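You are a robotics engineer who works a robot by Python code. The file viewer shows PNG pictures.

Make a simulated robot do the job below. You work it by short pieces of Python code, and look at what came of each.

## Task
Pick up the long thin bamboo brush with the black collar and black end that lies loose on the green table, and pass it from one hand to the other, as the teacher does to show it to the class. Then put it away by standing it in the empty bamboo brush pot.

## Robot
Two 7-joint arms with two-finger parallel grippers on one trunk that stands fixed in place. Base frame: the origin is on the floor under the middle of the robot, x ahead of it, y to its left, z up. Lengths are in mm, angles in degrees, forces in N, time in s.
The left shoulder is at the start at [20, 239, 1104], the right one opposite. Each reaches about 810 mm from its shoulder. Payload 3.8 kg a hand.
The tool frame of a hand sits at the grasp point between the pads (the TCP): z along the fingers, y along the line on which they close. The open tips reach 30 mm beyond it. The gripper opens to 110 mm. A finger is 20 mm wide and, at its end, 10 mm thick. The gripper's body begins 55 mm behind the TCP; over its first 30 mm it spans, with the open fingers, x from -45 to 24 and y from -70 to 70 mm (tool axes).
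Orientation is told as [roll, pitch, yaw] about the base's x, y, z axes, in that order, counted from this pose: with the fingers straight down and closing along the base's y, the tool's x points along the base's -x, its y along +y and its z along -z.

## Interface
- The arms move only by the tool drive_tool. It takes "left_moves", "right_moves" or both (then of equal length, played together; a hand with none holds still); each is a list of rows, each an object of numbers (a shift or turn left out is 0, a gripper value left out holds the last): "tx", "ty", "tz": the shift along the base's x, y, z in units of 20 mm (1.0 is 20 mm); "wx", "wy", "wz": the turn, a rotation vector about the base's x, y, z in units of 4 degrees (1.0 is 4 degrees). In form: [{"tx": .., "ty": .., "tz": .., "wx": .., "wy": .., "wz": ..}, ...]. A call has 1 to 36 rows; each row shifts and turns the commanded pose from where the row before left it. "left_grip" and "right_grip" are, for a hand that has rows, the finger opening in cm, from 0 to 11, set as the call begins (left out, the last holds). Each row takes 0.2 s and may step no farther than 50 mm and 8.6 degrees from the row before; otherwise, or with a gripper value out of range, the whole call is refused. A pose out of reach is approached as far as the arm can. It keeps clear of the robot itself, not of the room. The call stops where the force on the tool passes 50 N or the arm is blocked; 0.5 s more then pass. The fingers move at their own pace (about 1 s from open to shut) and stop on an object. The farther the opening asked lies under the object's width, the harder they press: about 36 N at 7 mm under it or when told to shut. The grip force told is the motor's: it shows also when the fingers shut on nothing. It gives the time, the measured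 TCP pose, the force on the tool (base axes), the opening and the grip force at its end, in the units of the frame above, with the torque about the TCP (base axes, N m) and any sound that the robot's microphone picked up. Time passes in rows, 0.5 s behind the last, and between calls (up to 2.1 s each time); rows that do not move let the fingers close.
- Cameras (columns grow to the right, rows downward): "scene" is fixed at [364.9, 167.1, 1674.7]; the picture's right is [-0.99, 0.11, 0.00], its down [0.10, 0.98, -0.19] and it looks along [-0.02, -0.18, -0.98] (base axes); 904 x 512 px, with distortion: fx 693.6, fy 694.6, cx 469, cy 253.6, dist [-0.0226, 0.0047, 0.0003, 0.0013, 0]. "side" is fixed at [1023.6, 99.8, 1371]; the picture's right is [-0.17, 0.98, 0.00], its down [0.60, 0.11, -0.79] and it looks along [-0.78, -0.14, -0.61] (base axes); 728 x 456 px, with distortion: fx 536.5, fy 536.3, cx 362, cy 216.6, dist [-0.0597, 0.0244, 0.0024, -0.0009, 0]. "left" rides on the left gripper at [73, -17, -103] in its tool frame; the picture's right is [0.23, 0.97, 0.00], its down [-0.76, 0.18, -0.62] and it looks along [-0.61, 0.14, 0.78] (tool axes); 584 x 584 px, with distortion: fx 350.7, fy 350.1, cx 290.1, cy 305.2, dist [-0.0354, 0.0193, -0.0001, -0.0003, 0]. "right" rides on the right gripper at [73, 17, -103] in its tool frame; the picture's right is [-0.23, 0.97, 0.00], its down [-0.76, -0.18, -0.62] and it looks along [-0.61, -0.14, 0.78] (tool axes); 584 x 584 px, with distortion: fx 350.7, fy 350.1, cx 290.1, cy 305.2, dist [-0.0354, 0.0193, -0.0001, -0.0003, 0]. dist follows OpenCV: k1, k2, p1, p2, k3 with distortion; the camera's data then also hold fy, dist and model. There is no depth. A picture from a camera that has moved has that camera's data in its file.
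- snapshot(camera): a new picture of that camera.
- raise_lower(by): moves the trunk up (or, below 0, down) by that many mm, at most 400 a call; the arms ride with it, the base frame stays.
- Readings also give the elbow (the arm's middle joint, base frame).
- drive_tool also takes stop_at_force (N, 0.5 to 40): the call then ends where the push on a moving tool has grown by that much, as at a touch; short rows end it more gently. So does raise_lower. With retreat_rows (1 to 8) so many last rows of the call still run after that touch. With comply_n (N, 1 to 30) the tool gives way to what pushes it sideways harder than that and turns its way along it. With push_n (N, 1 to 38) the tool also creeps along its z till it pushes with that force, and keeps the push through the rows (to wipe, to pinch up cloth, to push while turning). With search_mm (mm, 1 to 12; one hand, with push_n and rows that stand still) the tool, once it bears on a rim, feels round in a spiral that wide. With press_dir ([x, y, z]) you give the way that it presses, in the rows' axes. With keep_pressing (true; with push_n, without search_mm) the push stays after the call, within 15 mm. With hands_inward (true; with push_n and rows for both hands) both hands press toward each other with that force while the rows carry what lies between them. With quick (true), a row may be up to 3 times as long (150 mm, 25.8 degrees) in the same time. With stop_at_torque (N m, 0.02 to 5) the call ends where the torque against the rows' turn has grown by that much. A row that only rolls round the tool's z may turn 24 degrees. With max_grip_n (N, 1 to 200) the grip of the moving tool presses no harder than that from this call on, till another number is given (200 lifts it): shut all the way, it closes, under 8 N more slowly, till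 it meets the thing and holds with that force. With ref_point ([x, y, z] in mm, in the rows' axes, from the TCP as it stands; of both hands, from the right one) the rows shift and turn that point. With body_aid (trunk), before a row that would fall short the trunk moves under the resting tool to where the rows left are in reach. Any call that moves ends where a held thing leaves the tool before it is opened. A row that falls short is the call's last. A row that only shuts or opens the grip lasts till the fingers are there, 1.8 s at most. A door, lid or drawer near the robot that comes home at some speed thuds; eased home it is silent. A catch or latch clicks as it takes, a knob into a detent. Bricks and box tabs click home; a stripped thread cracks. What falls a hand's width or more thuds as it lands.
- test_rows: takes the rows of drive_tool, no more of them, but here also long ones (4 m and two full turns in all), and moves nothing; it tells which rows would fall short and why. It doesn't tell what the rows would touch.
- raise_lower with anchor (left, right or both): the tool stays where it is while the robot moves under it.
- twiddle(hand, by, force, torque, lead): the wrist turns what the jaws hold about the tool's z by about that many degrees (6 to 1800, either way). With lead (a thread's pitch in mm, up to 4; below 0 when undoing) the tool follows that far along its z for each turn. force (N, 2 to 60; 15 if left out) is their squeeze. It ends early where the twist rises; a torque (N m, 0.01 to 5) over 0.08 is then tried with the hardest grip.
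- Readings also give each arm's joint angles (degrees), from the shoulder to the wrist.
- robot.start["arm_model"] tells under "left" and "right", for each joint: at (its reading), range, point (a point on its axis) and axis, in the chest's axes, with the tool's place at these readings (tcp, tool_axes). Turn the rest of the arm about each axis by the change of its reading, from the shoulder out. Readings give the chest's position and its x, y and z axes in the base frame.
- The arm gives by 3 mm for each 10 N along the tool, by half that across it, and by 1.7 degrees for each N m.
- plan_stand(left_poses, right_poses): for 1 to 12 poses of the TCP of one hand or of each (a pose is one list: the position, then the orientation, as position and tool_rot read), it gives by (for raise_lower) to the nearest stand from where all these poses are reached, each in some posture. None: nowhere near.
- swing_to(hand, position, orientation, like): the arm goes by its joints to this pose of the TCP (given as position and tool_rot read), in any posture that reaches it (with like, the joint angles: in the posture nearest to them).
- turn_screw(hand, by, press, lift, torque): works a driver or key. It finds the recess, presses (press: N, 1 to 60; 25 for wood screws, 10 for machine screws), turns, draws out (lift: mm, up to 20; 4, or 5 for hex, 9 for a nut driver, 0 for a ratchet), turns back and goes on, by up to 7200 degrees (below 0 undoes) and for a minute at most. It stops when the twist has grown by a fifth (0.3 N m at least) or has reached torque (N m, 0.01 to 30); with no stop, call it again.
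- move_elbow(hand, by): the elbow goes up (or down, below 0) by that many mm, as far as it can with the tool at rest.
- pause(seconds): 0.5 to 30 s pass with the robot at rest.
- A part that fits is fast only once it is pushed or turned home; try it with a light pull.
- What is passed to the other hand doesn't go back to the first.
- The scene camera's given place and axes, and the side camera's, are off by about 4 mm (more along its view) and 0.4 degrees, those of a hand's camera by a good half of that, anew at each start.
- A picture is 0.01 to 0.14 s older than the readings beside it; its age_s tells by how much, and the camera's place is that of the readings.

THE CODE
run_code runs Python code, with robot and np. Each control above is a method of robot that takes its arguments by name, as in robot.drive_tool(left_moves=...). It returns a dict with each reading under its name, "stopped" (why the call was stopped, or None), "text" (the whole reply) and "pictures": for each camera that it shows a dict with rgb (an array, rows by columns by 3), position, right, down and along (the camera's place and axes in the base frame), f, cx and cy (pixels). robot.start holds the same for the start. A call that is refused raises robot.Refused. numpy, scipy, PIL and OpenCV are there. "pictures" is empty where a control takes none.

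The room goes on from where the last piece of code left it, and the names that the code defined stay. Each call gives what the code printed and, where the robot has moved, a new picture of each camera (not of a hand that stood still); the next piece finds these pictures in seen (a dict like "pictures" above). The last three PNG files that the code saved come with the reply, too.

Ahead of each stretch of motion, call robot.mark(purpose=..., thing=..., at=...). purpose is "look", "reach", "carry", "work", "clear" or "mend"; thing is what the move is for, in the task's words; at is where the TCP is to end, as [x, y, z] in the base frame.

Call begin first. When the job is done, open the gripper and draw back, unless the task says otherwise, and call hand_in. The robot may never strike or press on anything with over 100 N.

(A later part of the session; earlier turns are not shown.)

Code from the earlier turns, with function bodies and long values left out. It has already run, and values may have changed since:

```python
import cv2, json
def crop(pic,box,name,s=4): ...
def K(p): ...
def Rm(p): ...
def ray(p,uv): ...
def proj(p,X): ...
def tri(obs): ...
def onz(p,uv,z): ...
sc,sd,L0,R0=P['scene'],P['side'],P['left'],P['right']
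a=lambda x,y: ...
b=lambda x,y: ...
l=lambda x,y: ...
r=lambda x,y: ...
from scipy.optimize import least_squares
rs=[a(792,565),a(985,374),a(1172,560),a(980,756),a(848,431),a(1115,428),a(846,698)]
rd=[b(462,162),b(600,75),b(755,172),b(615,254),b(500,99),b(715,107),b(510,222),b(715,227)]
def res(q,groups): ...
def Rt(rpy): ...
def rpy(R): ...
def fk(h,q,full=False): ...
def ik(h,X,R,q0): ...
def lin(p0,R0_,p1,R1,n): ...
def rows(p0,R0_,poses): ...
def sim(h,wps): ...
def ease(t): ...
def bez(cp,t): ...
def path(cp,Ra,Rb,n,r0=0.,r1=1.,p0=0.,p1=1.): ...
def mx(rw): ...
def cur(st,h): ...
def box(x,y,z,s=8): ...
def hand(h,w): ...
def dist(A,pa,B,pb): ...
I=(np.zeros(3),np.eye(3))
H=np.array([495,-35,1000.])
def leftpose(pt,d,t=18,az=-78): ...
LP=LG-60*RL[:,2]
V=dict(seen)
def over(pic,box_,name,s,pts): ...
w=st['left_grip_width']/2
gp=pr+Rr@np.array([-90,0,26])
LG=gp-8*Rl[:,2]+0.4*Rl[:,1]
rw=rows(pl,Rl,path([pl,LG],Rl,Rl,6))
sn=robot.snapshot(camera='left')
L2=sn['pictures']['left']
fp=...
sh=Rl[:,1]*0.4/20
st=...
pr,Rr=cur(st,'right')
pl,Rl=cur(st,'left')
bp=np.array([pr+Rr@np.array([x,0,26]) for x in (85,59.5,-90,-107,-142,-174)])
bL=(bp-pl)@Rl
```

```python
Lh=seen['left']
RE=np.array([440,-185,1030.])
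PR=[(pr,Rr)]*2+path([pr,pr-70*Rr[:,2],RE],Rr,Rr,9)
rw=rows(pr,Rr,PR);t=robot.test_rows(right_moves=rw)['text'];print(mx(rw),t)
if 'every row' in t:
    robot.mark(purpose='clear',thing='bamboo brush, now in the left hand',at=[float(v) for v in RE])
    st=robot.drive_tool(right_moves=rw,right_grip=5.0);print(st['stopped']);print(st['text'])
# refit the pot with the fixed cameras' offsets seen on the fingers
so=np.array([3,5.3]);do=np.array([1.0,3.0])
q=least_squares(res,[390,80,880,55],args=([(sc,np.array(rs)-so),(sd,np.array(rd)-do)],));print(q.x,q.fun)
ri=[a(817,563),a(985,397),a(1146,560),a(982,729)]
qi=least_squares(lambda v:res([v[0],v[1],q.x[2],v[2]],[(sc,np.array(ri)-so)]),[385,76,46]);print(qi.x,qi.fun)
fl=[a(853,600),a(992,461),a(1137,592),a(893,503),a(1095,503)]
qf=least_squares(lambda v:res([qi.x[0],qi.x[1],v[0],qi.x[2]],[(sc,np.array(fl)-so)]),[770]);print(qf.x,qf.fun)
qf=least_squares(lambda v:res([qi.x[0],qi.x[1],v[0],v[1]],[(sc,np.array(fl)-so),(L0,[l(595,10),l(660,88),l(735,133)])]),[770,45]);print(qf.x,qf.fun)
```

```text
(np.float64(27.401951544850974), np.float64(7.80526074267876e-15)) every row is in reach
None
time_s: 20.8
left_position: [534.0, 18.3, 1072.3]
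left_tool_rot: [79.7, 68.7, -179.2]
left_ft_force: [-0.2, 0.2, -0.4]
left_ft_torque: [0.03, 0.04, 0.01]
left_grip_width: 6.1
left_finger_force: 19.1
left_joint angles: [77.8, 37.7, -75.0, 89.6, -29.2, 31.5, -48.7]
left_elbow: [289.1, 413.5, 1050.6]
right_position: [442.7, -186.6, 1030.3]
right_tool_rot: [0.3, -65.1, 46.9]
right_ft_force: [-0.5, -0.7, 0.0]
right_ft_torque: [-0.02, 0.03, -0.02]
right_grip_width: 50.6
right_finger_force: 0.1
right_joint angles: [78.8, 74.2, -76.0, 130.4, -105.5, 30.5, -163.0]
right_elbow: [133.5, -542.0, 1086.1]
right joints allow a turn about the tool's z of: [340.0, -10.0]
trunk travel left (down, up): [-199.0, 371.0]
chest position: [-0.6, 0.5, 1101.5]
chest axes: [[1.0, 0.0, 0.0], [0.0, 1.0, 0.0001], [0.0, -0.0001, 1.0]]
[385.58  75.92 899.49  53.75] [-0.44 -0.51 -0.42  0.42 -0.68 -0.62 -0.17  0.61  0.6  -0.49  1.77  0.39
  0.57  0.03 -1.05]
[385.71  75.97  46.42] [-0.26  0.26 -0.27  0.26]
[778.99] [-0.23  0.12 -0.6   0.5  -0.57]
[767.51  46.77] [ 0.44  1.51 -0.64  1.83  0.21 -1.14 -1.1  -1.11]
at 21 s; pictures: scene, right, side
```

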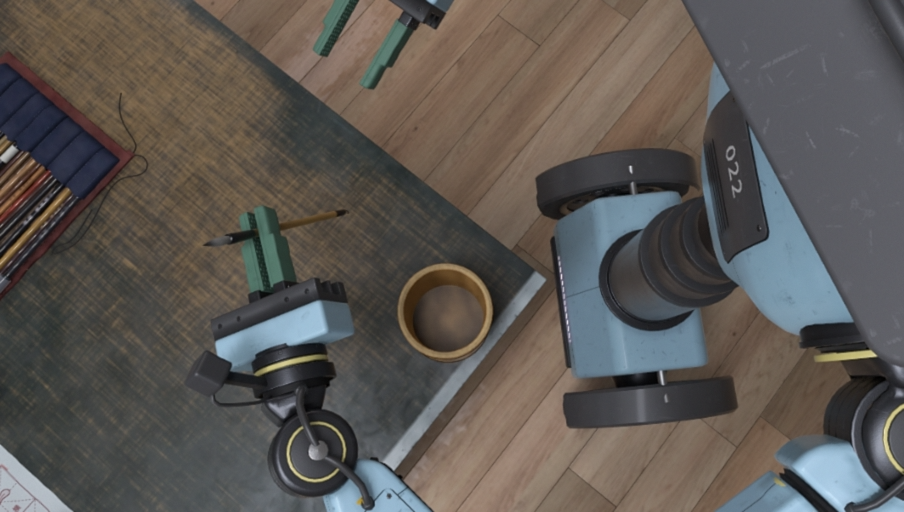

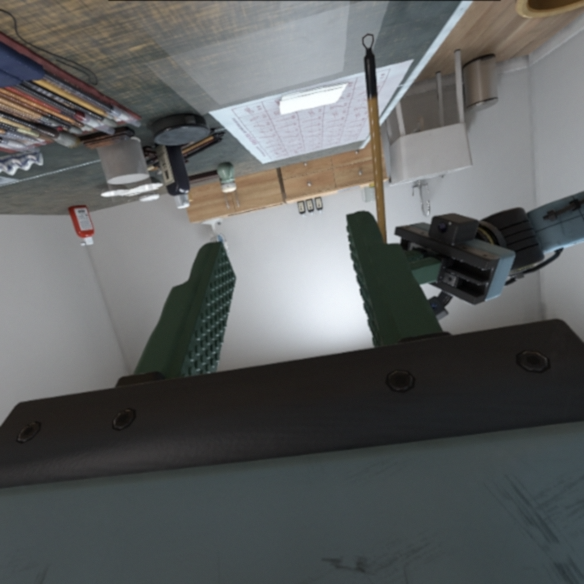

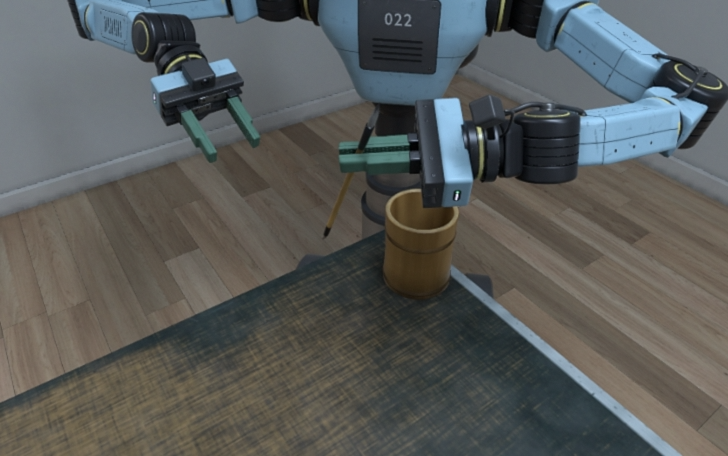

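```python
pl,Rl=cur(st,'left');pr,Rr=cur(st,'right')
bL[:,1]=0
dL=bL[-1]-bL[0];dL/=np.linalg.norm(dL);eL=bL[0]-1.5*dL
print('end now',pl+Rl@eL, tri([(seen['right'],(369,48)),(seen['scene'],np.array([347.3,212.2])-so),(seen['side'],np.array([322.7,239])-do)]))
PC=np.array([385.6,76.]);zr=898;zf=774
pot=np.array([[PC[0]+rad*np.cos(t),PC[1]+rad*np.sin(t),z] for rad in (46.4,54) for t in np.linspace(0,6.283,120) for z in np.linspace(760,zr,40)])
brushL=np.array([eL+dL*s for s in np.arange(0,262,2.)])
def orient(lean,az,haz):
    d=np.array([np.sin(np.radians(lean))*np.cos(np.radians(az)),np.sin(np.radians(lean))*np.sin(np.radians(az)),np.cos(np.radians(lean))])
    return leftpose(np.zeros(3),d,np.degrees(np.arcsin(-dL[2])),haz)[1],d
def plan(lean,az,haz,n=20):
    RF,d=orient(lean,az,haz);u=np.array([np.cos(np.radians(az)),np.sin(np.radians(az))])
    off=42.3-2-(zr-zf)*np.tan(np.radians(lean))
    ef=np.r_[PC+u*off,zf];e0=pl+Rl@eL
    ep=path([e0,e0+[-30,40,50],ef+[0,0,235],ef+[0,0,200],ef+[0,0,24]],Rl,RF,n,0,0.6)
    return [(e-R_@eL,R_) for e,R_ in ep],ef,RF,ep
for lean,az,haz in [(21,45,-78),(21,0,-78),(21,-30,-78),(21,-75,-75)]:
    PP,ef,RF,ep=plan(lean,az,haz);q=np.array(st['left_joint angles'])
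    fin=(ef-RF@eL,RF);out=(fin[0]-90*RF[:,2],RF);qs=[]
    for X,RR in PP+[fin,out]: q,e=ik('left',X,RR,q);qs.append(q)
    print(lean,az,haz,ef,fin[0],qs[-2].round(),q.round(),mx(rows(pl,Rl,PP)))
    print('  brush-pot',[round(dist(brushL,x,pot,I)) for x in PP+[fin]],'hand-pot',dist(hand('left',40),fin,pot,I))
    print('  ',robot.test_rows(left_moves=rows(pl,Rl,PP+[fin,out]))['text'])
print(np.array([e for e,_ in ep]))
```

```text
end now [484.93 -46.06 912.29] (array([485.51, -47.01, 908.63]), [2.2, 1.2, 2.9])
21 45 -78 [380.44  70.84 774.  ] [423.28 125.34 939.37] [ 54.  61. -71. 110. -22.  33. -74.] [ 50.  73. -67. 108. -13.  45. -81.] (np.float64(25.947252950412953), np.float64(0.5153200371340115))
  brush-pot [103, 100, 94, 87, 79, 73, 70, 71, 72, 72, 69, 61, 51, 41, 39, 37, 29, 21, 16, 14, 6] hand-pot 24.23583082735925
   every row is in reach
21 0 -78 [378.3  76.  774. ] [440.72  85.45 941.84] [ 76.  54. -89. 106. -37.  35. -50.] [ 77.  65. -85. 106. -31.  47. -54.] (np.float64(25.949214404751277), np.float64(2.2670576975588332))
  brush-pot [103, 100, 94, 87, 79, 73, 70, 70, 72, 72, 70, 64, 54, 44, 40, 37, 28, 21, 16, 14, 6] hand-pot 25.257601453934708
   every row is in reach
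21 -30 -78 [379.28  79.65 774.  ] [433.52  56.85 943.39] [ 88.  48. -99. 108. -48.  33. -38.] [ 91.  60. -95. 109. -42.  45. -43.] (np.float64(25.950010418253715), np.float64(3.5107742492951965))
  brush-pot [103, 99, 94, 86, 79, 72, 69, 70, 72, 73, 71, 65, 57, 45, 41, 37, 28, 21, 16, 14, 6] hand-pot 25.853402230338897
   every row is in reach
21 -75 -75 [383.71  83.05 774.  ] [397.99  29.76 944.62] [ 116.   38. -129.  123.  -88.   10.    5.] [ 118.   57. -119.  129.  -68.   27.  -17.] (np.float64(25.94991656898823), np.float64(4.991921917431632))
  brush-pot [103, 99, 94, 86, 79, 72, 69, 70, 72, 73, 71, 65, 57, 45, 41, 37, 28, 21, 16, 14, 6] hand-pot 24.296433212244096
   every row is in reach
[[484.05 -44.89 913.74]
 [481.38 -41.36 917.87]
 [476.82 -35.38 924.3 ]
 [470.26 -26.83 932.53]
 [461.75 -15.84 941.87]
 [451.6   -2.83 951.45]
 [440.39  11.48 960.18]
 [428.84  26.14 966.86]
 [417.76  40.18 970.27]
 [407.84  52.7  969.34]
 [399.61  63.07 963.25]
 [393.32  70.99 951.62]
 [388.92  76.51 934.62]
 [386.18  79.95 913.02]
 [384.69  81.83 888.26]
 [384.01  82.68 862.33]
 [383.77  82.97 837.7 ]
 [383.72  83.04 817.05]
 [383.71  83.05 803.06]
 [383.71  83.05 798.  ]]
at 21 s; pictures: scene, side
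```

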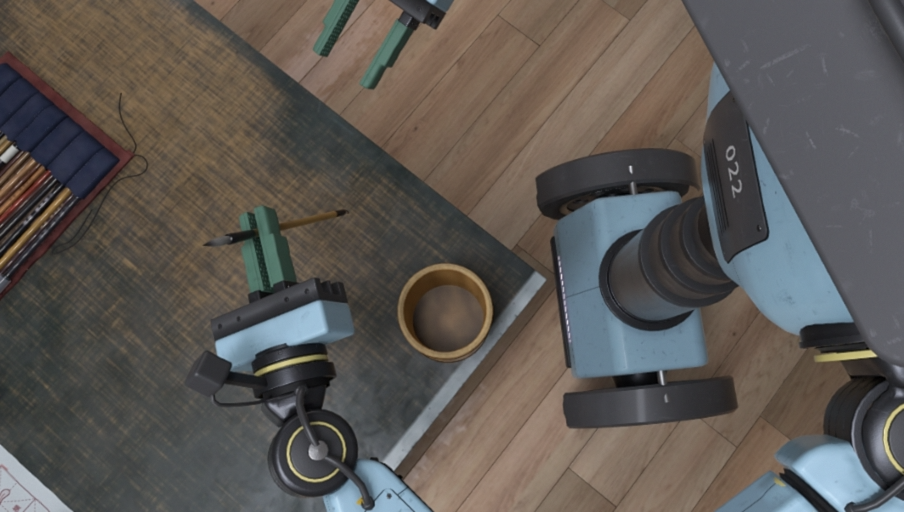

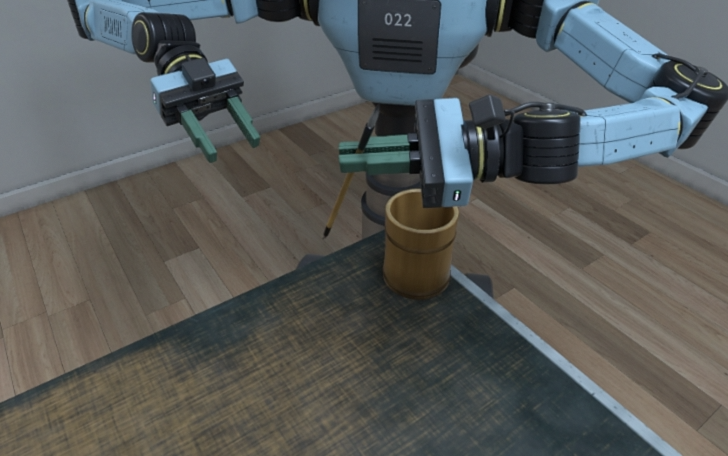

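```python
PP,ef,RF,ep=plan(21,0,-78,18)
rw=rows(pl,Rl,PP);print(mx(rw))
robot.mark(purpose='carry',thing='bamboo brush, into the bamboo brush pot',at=[float(v) for v in ef-RF@eL])
st=robot.drive_tool(left_moves=rw);print(st['stopped']);print(st['text'])
pl,Rl=cur(st,'left');print(pl+Rl@eL,PP[-1][0])
```

```text
(np.float64(28.508856424517454), np.float64(2.534356771241234))
None
time_s: 24.9
left_position: [438.7, 84.6, 964.1]
left_tool_rot: [44.8, 60.1, 143.1]
left_ft_force: [0.1, 0.7, -0.4]
left_ft_torque: [-0.02, 0.03, 0.0]
left_grip_width: 6.1
left_finger_force: 18.7
left_joint angles: [80.8, 54.5, -90.8, 108.0, -35.9, 34.2, -47.3]
left_elbow: [229.6, 485.1, 1071.1]
right_position: [442.8, -186.2, 1030.0]
right_tool_rot: [0.4, -65.1, 46.9]
right_ft_force: [0.2, -0.2, 0.6]
right_ft_torque: [0.02, 0.04, -0.02]
right_grip_width: 50.6
right_finger_force: 0.1
right_joint angles: [80.9, 74.3, -78.3, 130.4, -105.6, 30.0, -162.6]
right_elbow: [135.5, -543.1, 1089.9]
left joints allow a turn about the tool's z of: [140.0, -280.0]
trunk travel left (down, up): [-199.0, 371.0]
chest position: [-0.6, 0.4, 1101.1]
chest axes: [[1.0, 0.0, 0.0], [0.0, 1.0, 0.0001], [0.0, -0.0001, 1.0]]
[376.49  74.29 796.24] [440.72  85.45 965.84]
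at 25 s; pictures: scene, left, side
```

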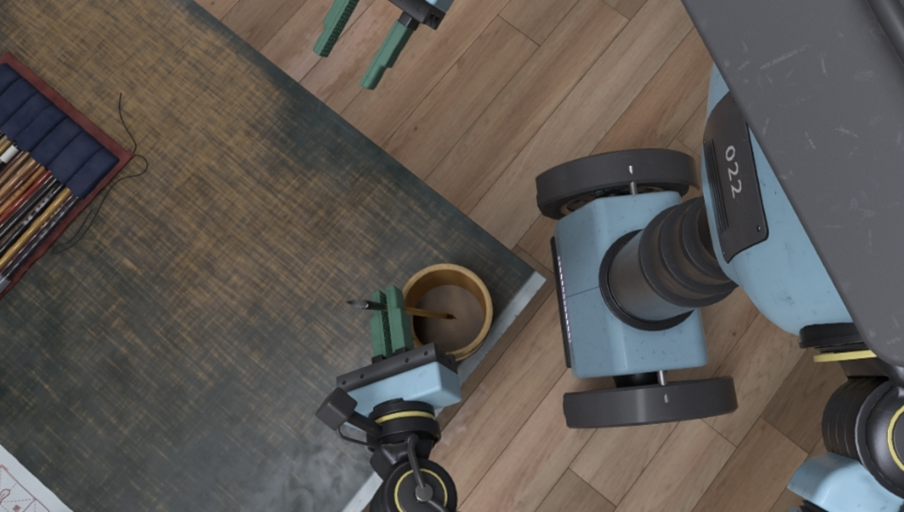

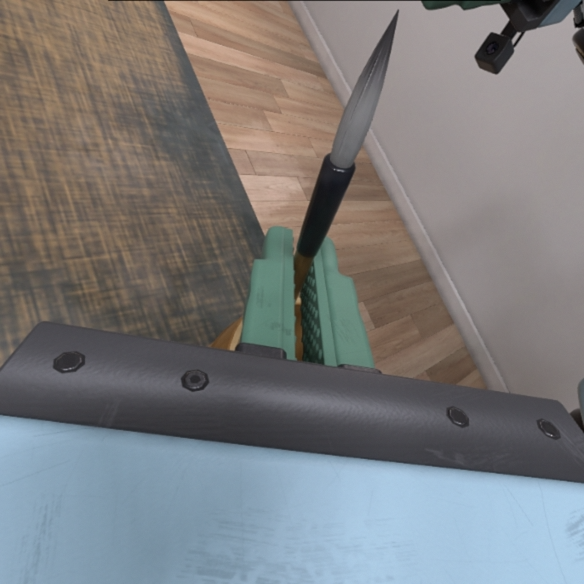

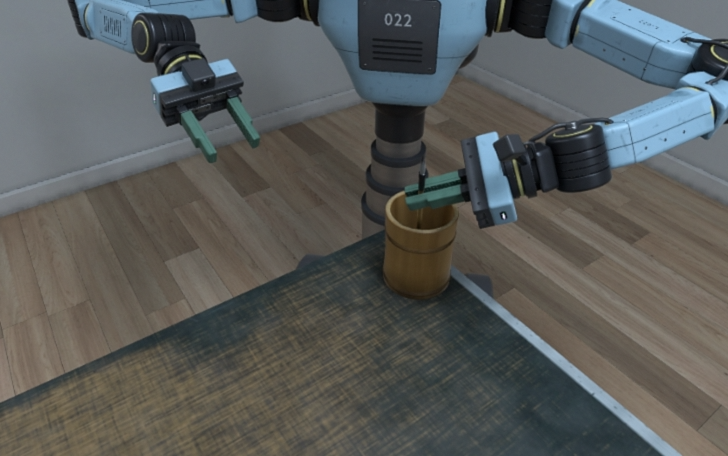

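```python
d=RF@dL
rw=[dict(tz=-4.5/20)]*3+[dict(tz=-2.5/20)]+[dict(tx=float(-d[0]*1.5/20),tz=float(-d[2]*1.5/20))]*14
st=robot.drive_tool(left_moves=rw,stop_at_force=2.5);print(st['stopped']);print(st['text'])
pl,Rl=cur(st,'left');print(pl+Rl@eL)
s1=robot.snapshot(camera='scene')['pictures']['scene'];s2=robot.snapshot(camera='side')['pictures']['side']
crop(s1,(330,240,510,390),'a.png',6);crop(s2,(360,130,510,310),'b.png',5)
```

```text
stopped in row 7 (left hand): the force on the tool changed by as much as was asked; the commanded pose now lies on the row's line, as far along as the tool got
time_s: 26.7
left_position: [440.9, 85.8, 948.2]
left_tool_rot: [44.8, 60.1, 143.1]
left_ft_force: [0.2, 0.4, 0.2]
left_ft_torque: [-0.01, 0.0, 0.01]
left_grip_width: 6.1
left_finger_force: 18.7
left_joint angles: [78.4, 54.0, -90.4, 106.8, -35.9, 34.2, -49.5]
left_elbow: [231.4, 480.9, 1058.8]
right_position: [442.8, -186.1, 1030.0]
right_tool_rot: [0.4, -65.1, 46.9]
right_ft_force: [-0.4, -0.4, 0.4]
right_ft_torque: [-0.03, 0.04, 0.0]
right_grip_width: 50.6
right_finger_force: 0.0
right_joint angles: [80.9, 74.3, -78.2, 130.4, -105.6, 30.0, -162.6]
right_elbow: [138.8, -540.4, 1088.3]
left joints allow a turn about the tool's z of: [140.0, -280.0]
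trunk travel left (down, up): [-198.0, 372.0]
chest position: [-0.6, 0.5, 1101.1]
chest axes: [[1.0, 0.0, 0.0], [0.0, 1.0, 0.0], [0.0, 0.0, 1.0]]
stopped in row 7 (left hand): the force on the tool changed by as much as was asked; the commanded pose now lies on the row's line, as far along as the tool got
[378.69  75.49 780.34]
at 27 s; pictures: scene, left, side, a.png, b.png
```

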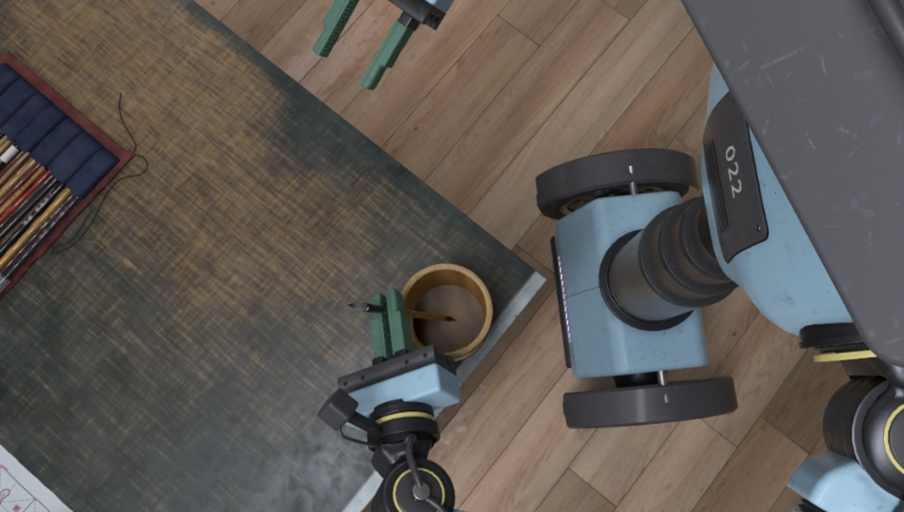

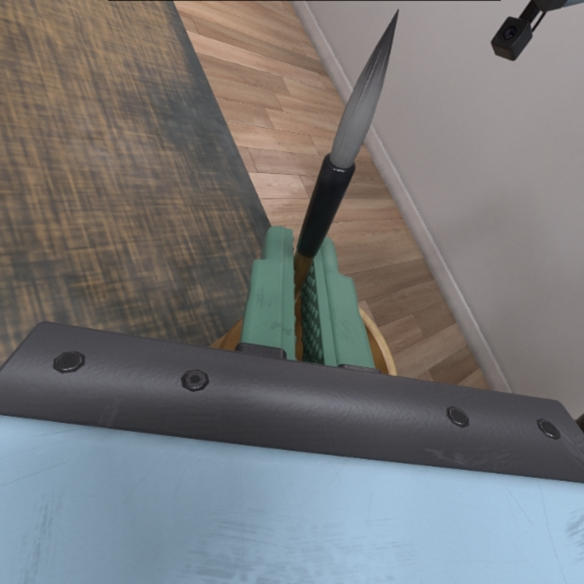

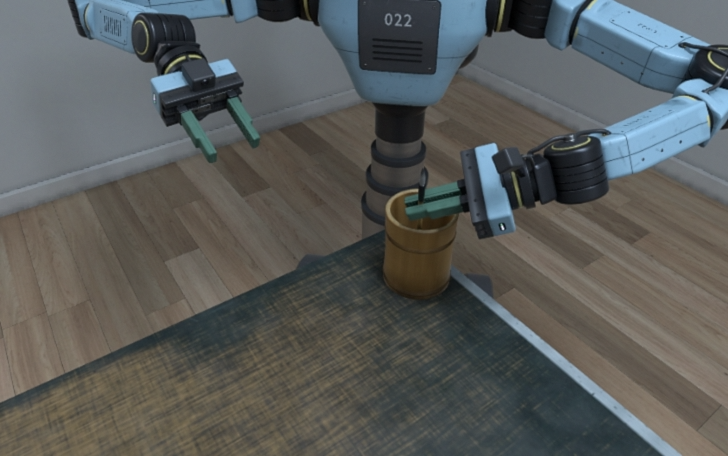

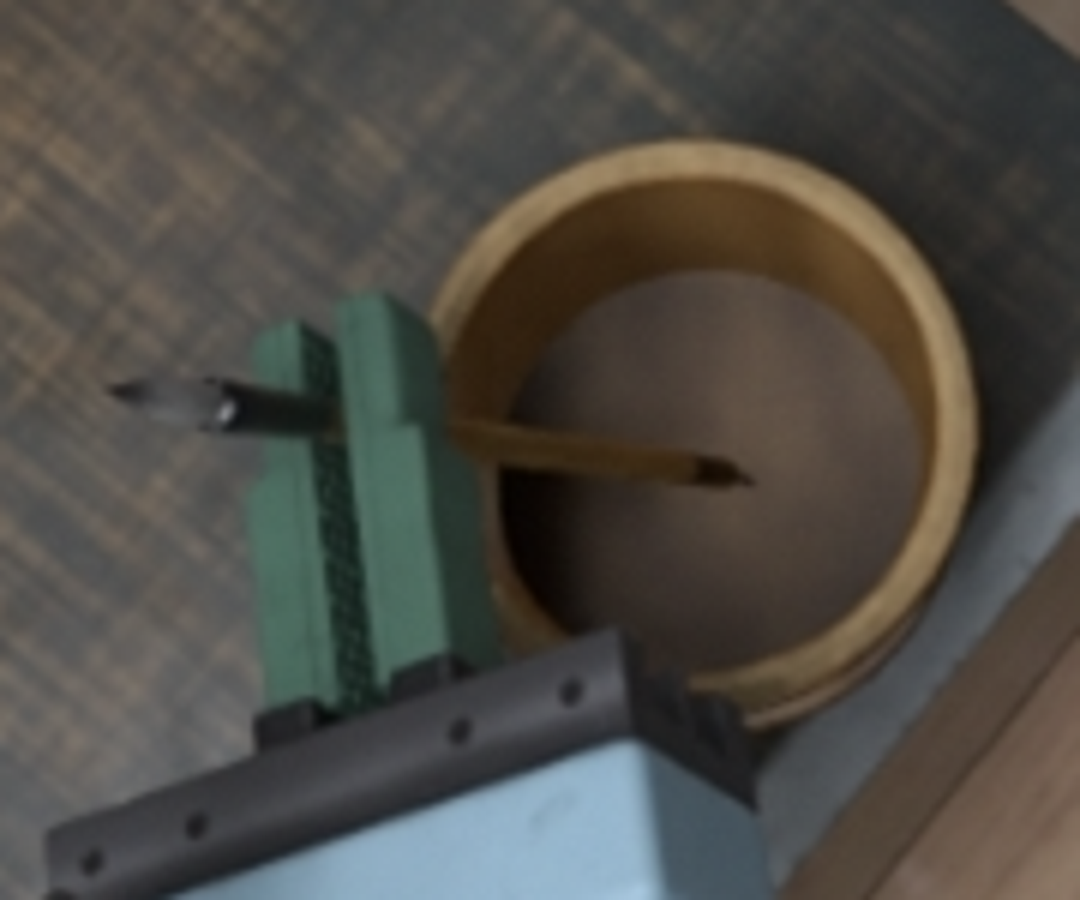

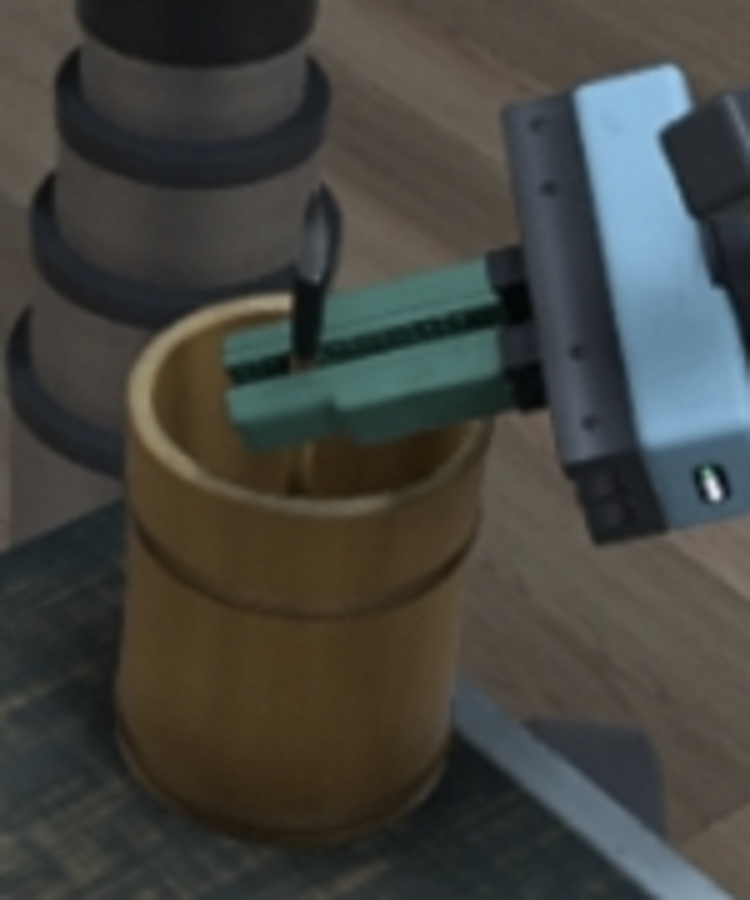

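```python
LE=pl-115*Rl[:,2]+np.array([0,0,35])
robot.mark(purpose='clear',thing='bamboo brush standing in the pot',at=[float(v) for v in LE])
st=robot.drive_tool(left_moves=[dict(tz=0.)],left_grip=5.5);print(st['stopped']);print(st['text'])
```

```text
None
time_s: 27.4
left_position: [440.9, 85.8, 948.1]
left_tool_rot: [44.8, 60.1, 143.1]
left_ft_force: [-0.6, 0.5, 0.0]
left_mean force: [-0.06, 0.57, 0.25]
left_ft_torque: [-0.02, -0.01, -0.01]
left_grip_width: 54.7
left_finger_force: 0.0
left_joint angles: [78.4, 54.0, -90.4, 106.8, -35.9, 34.2, -49.5]
left_elbow: [231.4, 480.9, 1058.8]
right_position: [442.8, -186.2, 1030.0]
right_tool_rot: [0.4, -65.1, 46.9]
right_ft_force: [-0.2, -1.1, 0.1]
right_mean force: [0.04, -0.22, 0.17]
right_ft_torque: [-0.01, 0.0, 0.05]
right_grip_width: 50.6
right_finger_force: 0.0
right_joint angles: [80.9, 74.3, -78.2, 130.4, -105.6, 30.0, -162.6]
right_elbow: [135.7, -539.8, 1089.4]
left joints allow a turn about the tool's z of: [140.0, -280.0]
trunk travel left (down, up): [-198.0, 372.0]
chest position: [-0.6, 0.5, 1101.1]
chest axes: [[1.0, 0.0, 0.0], [0.0, 1.0, 0.0], [0.0, 0.0, 1.0]]
at 27 s; pictures: scene, left, side
```

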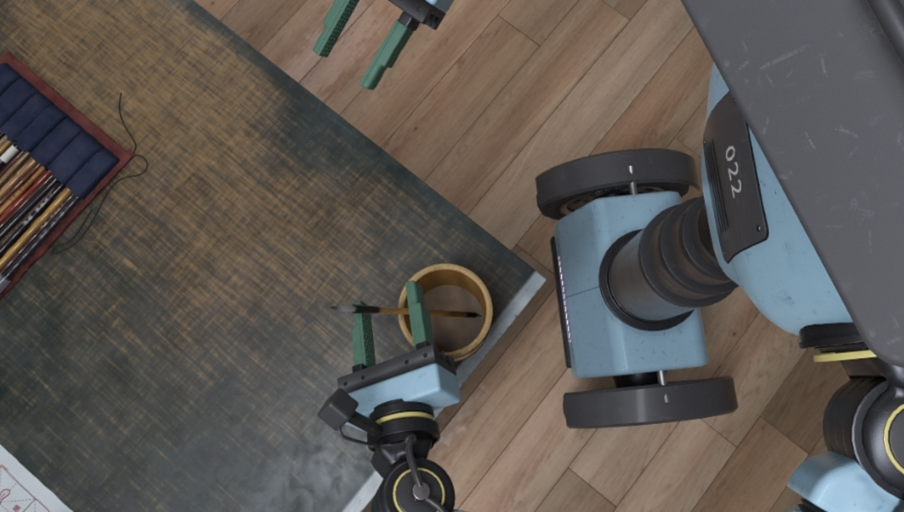

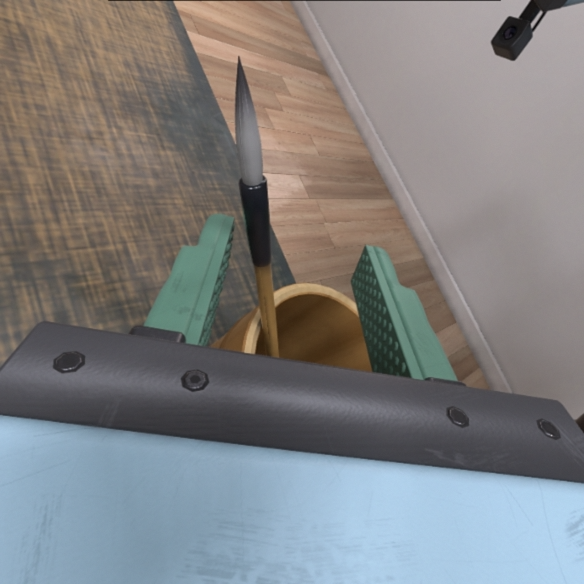

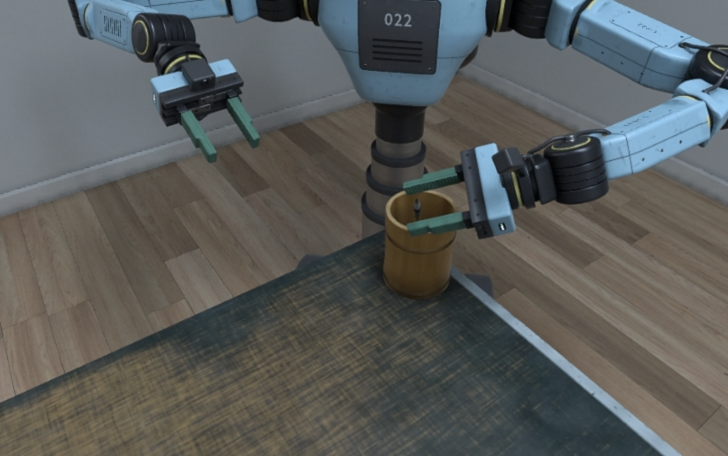

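```python
pl,Rl=cur(st,'left')
LE=pl-125*Rl[:,2]-12*Rl[:,1]+np.array([0,0,25])
rw=rows(pl,Rl,path([pl,pl-70*Rl[:,2]-8*Rl[:,1],LE],Rl,Rl,9));t=robot.test_rows(left_moves=rw)['text'];print(t)
if 'every row' in t:
    robot.mark(purpose='clear',thing='bamboo brush standing in the pot',at=[float(v) for v in LE])
    st=robot.drive_tool(left_moves=rw);print(st['stopped']);print(st['text'])
    f1=robot.snapshot(camera='scene')['pictures']['scene']
    print(robot.pause(seconds=1.0)['stopped'])
    s1=robot.snapshot(camera='scene')['pictures']['scene'];s2=robot.snapshot(camera='side')['pictures']['side']
    crop(f1,(310,240,510,390),'c.png',5);crop(s1,(310,240,510,390),'a.png',5);crop(s2,(360,150,490,310),'b.png',5)
```

```text
every row is in reach
None
time_s: 29.7
left_position: [443.7, 205.3, 1014.3]
left_tool_rot: [44.8, 60.1, 143.1]
left_ft_force: [-0.3, 0.0, 0.1]
left_ft_torque: [-0.04, -0.01, -0.01]
left_grip_width: 54.7
left_finger_force: 0.0
left_joint angles: [81.0, 67.7, -82.3, 102.1, -29.3, 54.7, -52.0]
left_elbow: [169.5, 526.2, 1083.7]
right_position: [442.8, -186.1, 1030.0]
right_tool_rot: [0.4, -65.1, 46.9]
right_ft_force: [-0.7, -0.9, -0.9]
right_ft_torque: [0.01, 0.0, 0.0]
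right_grip_width: 50.6
right_finger_force: 0.1
right_joint angles: [80.9, 74.3, -78.2, 130.4, -105.6, 30.0, -162.6]
right_elbow: [134.9, -539.3, 1088.2]
left joints allow a turn about the tool's z of: [130.0, -250.0]
trunk travel left (down, up): [-198.0, 372.0]
chest position: [-0.6, 0.5, 1101.1]
chest axes: [[1.0, 0.0, 0.0], [0.0, 1.0, 0.0], [0.0, 0.0, 1.0]]
None
at 31 s; pictures: scene, left, side, c.png, a.png, b.png
```

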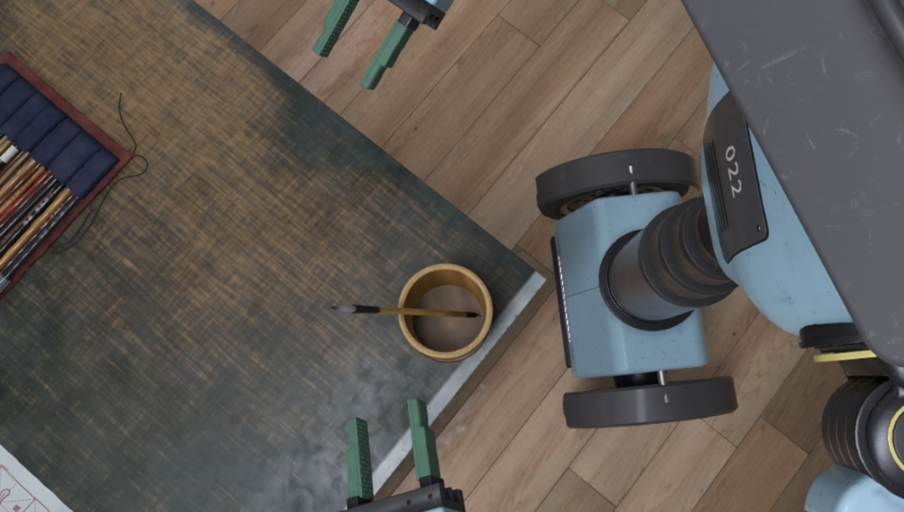

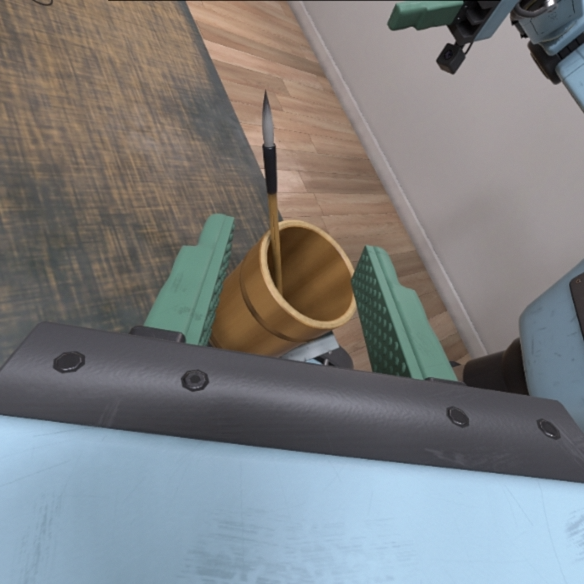

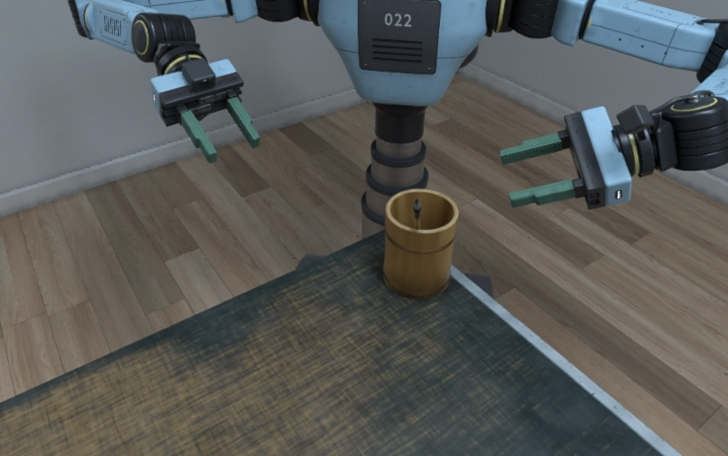

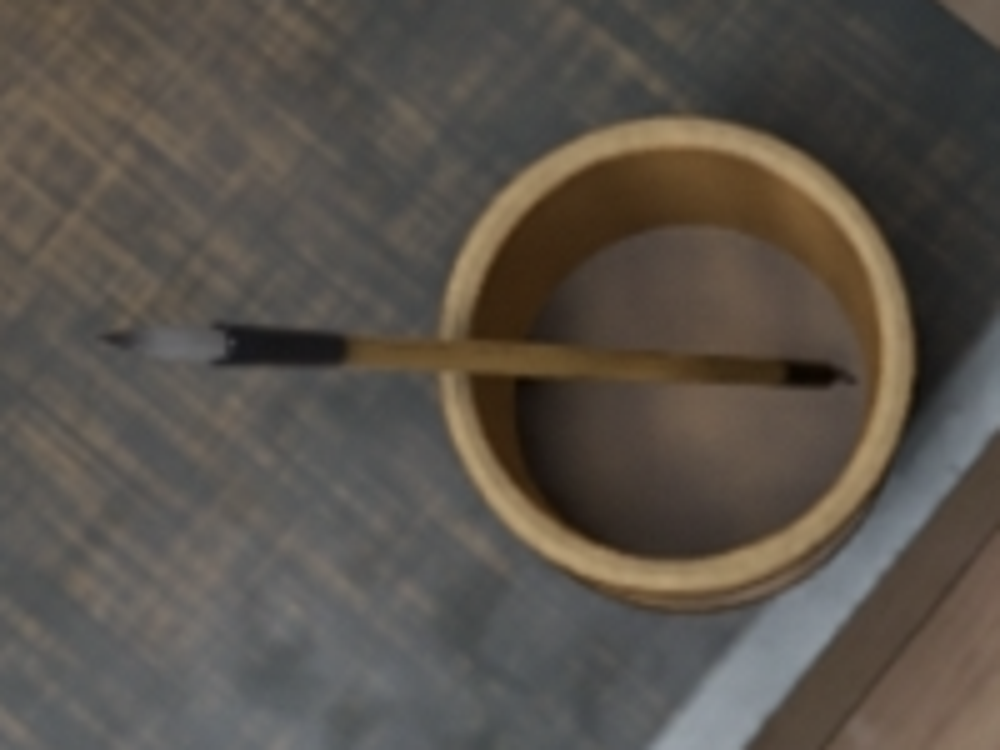

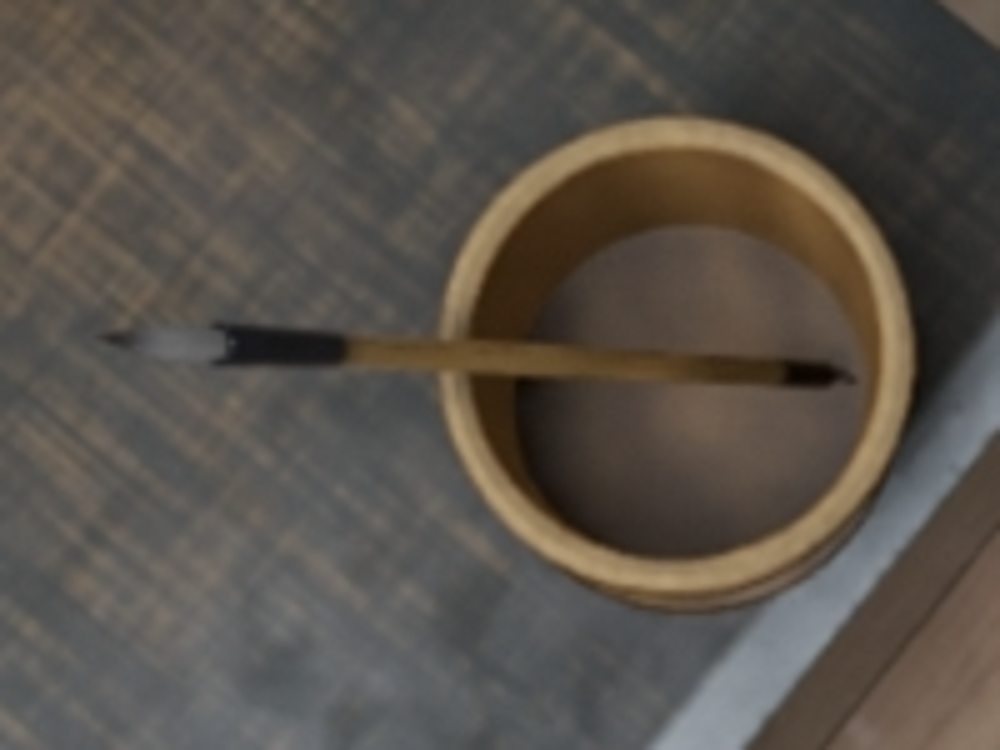

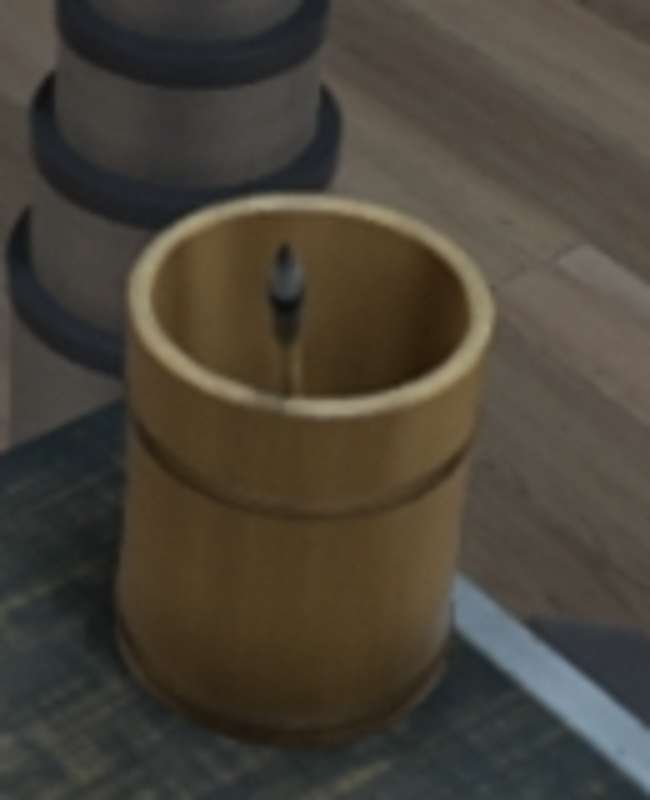

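```python
tip,e=tri([(s1,np.array([329.6,307.4])-so),(s2,np.array([416.5,198])-do),(seen['left'],(265,88))]);print(tip,e)
o,dd=ray(s1,np.array([481,315.6])-so)
ts=np.linspace(800,1000,2001);X=o+np.outer(ts,dd);end=X[np.argmin(abs(np.linalg.norm(X-tip,axis=1)-260))]
print(end,np.degrees(np.arccos((tip-end)[2]/260)))
g=lambda p:cv2.cvtColor(p['rgb'],cv2.COLOR_RGB2GRAY)
m=cv2.matchTemplate(g(s1)[250:310,390:505],g(sc)[260:300,400:495],cv2.TM_CCOEFF_NORMED);print('pot shift px',np.array(cv2.minMaxLoc(m)[3])-10)
```

```text
[494.87  72.75 995.71] [1.1, 0.6, 1.0]
[343.44  74.59 784.35] 35.61700294144458
pot shift px [0 0]
at 31 s; pictures: none, as the robot has not moved
```

Request:
hand_in()

```text
Handed in.
```

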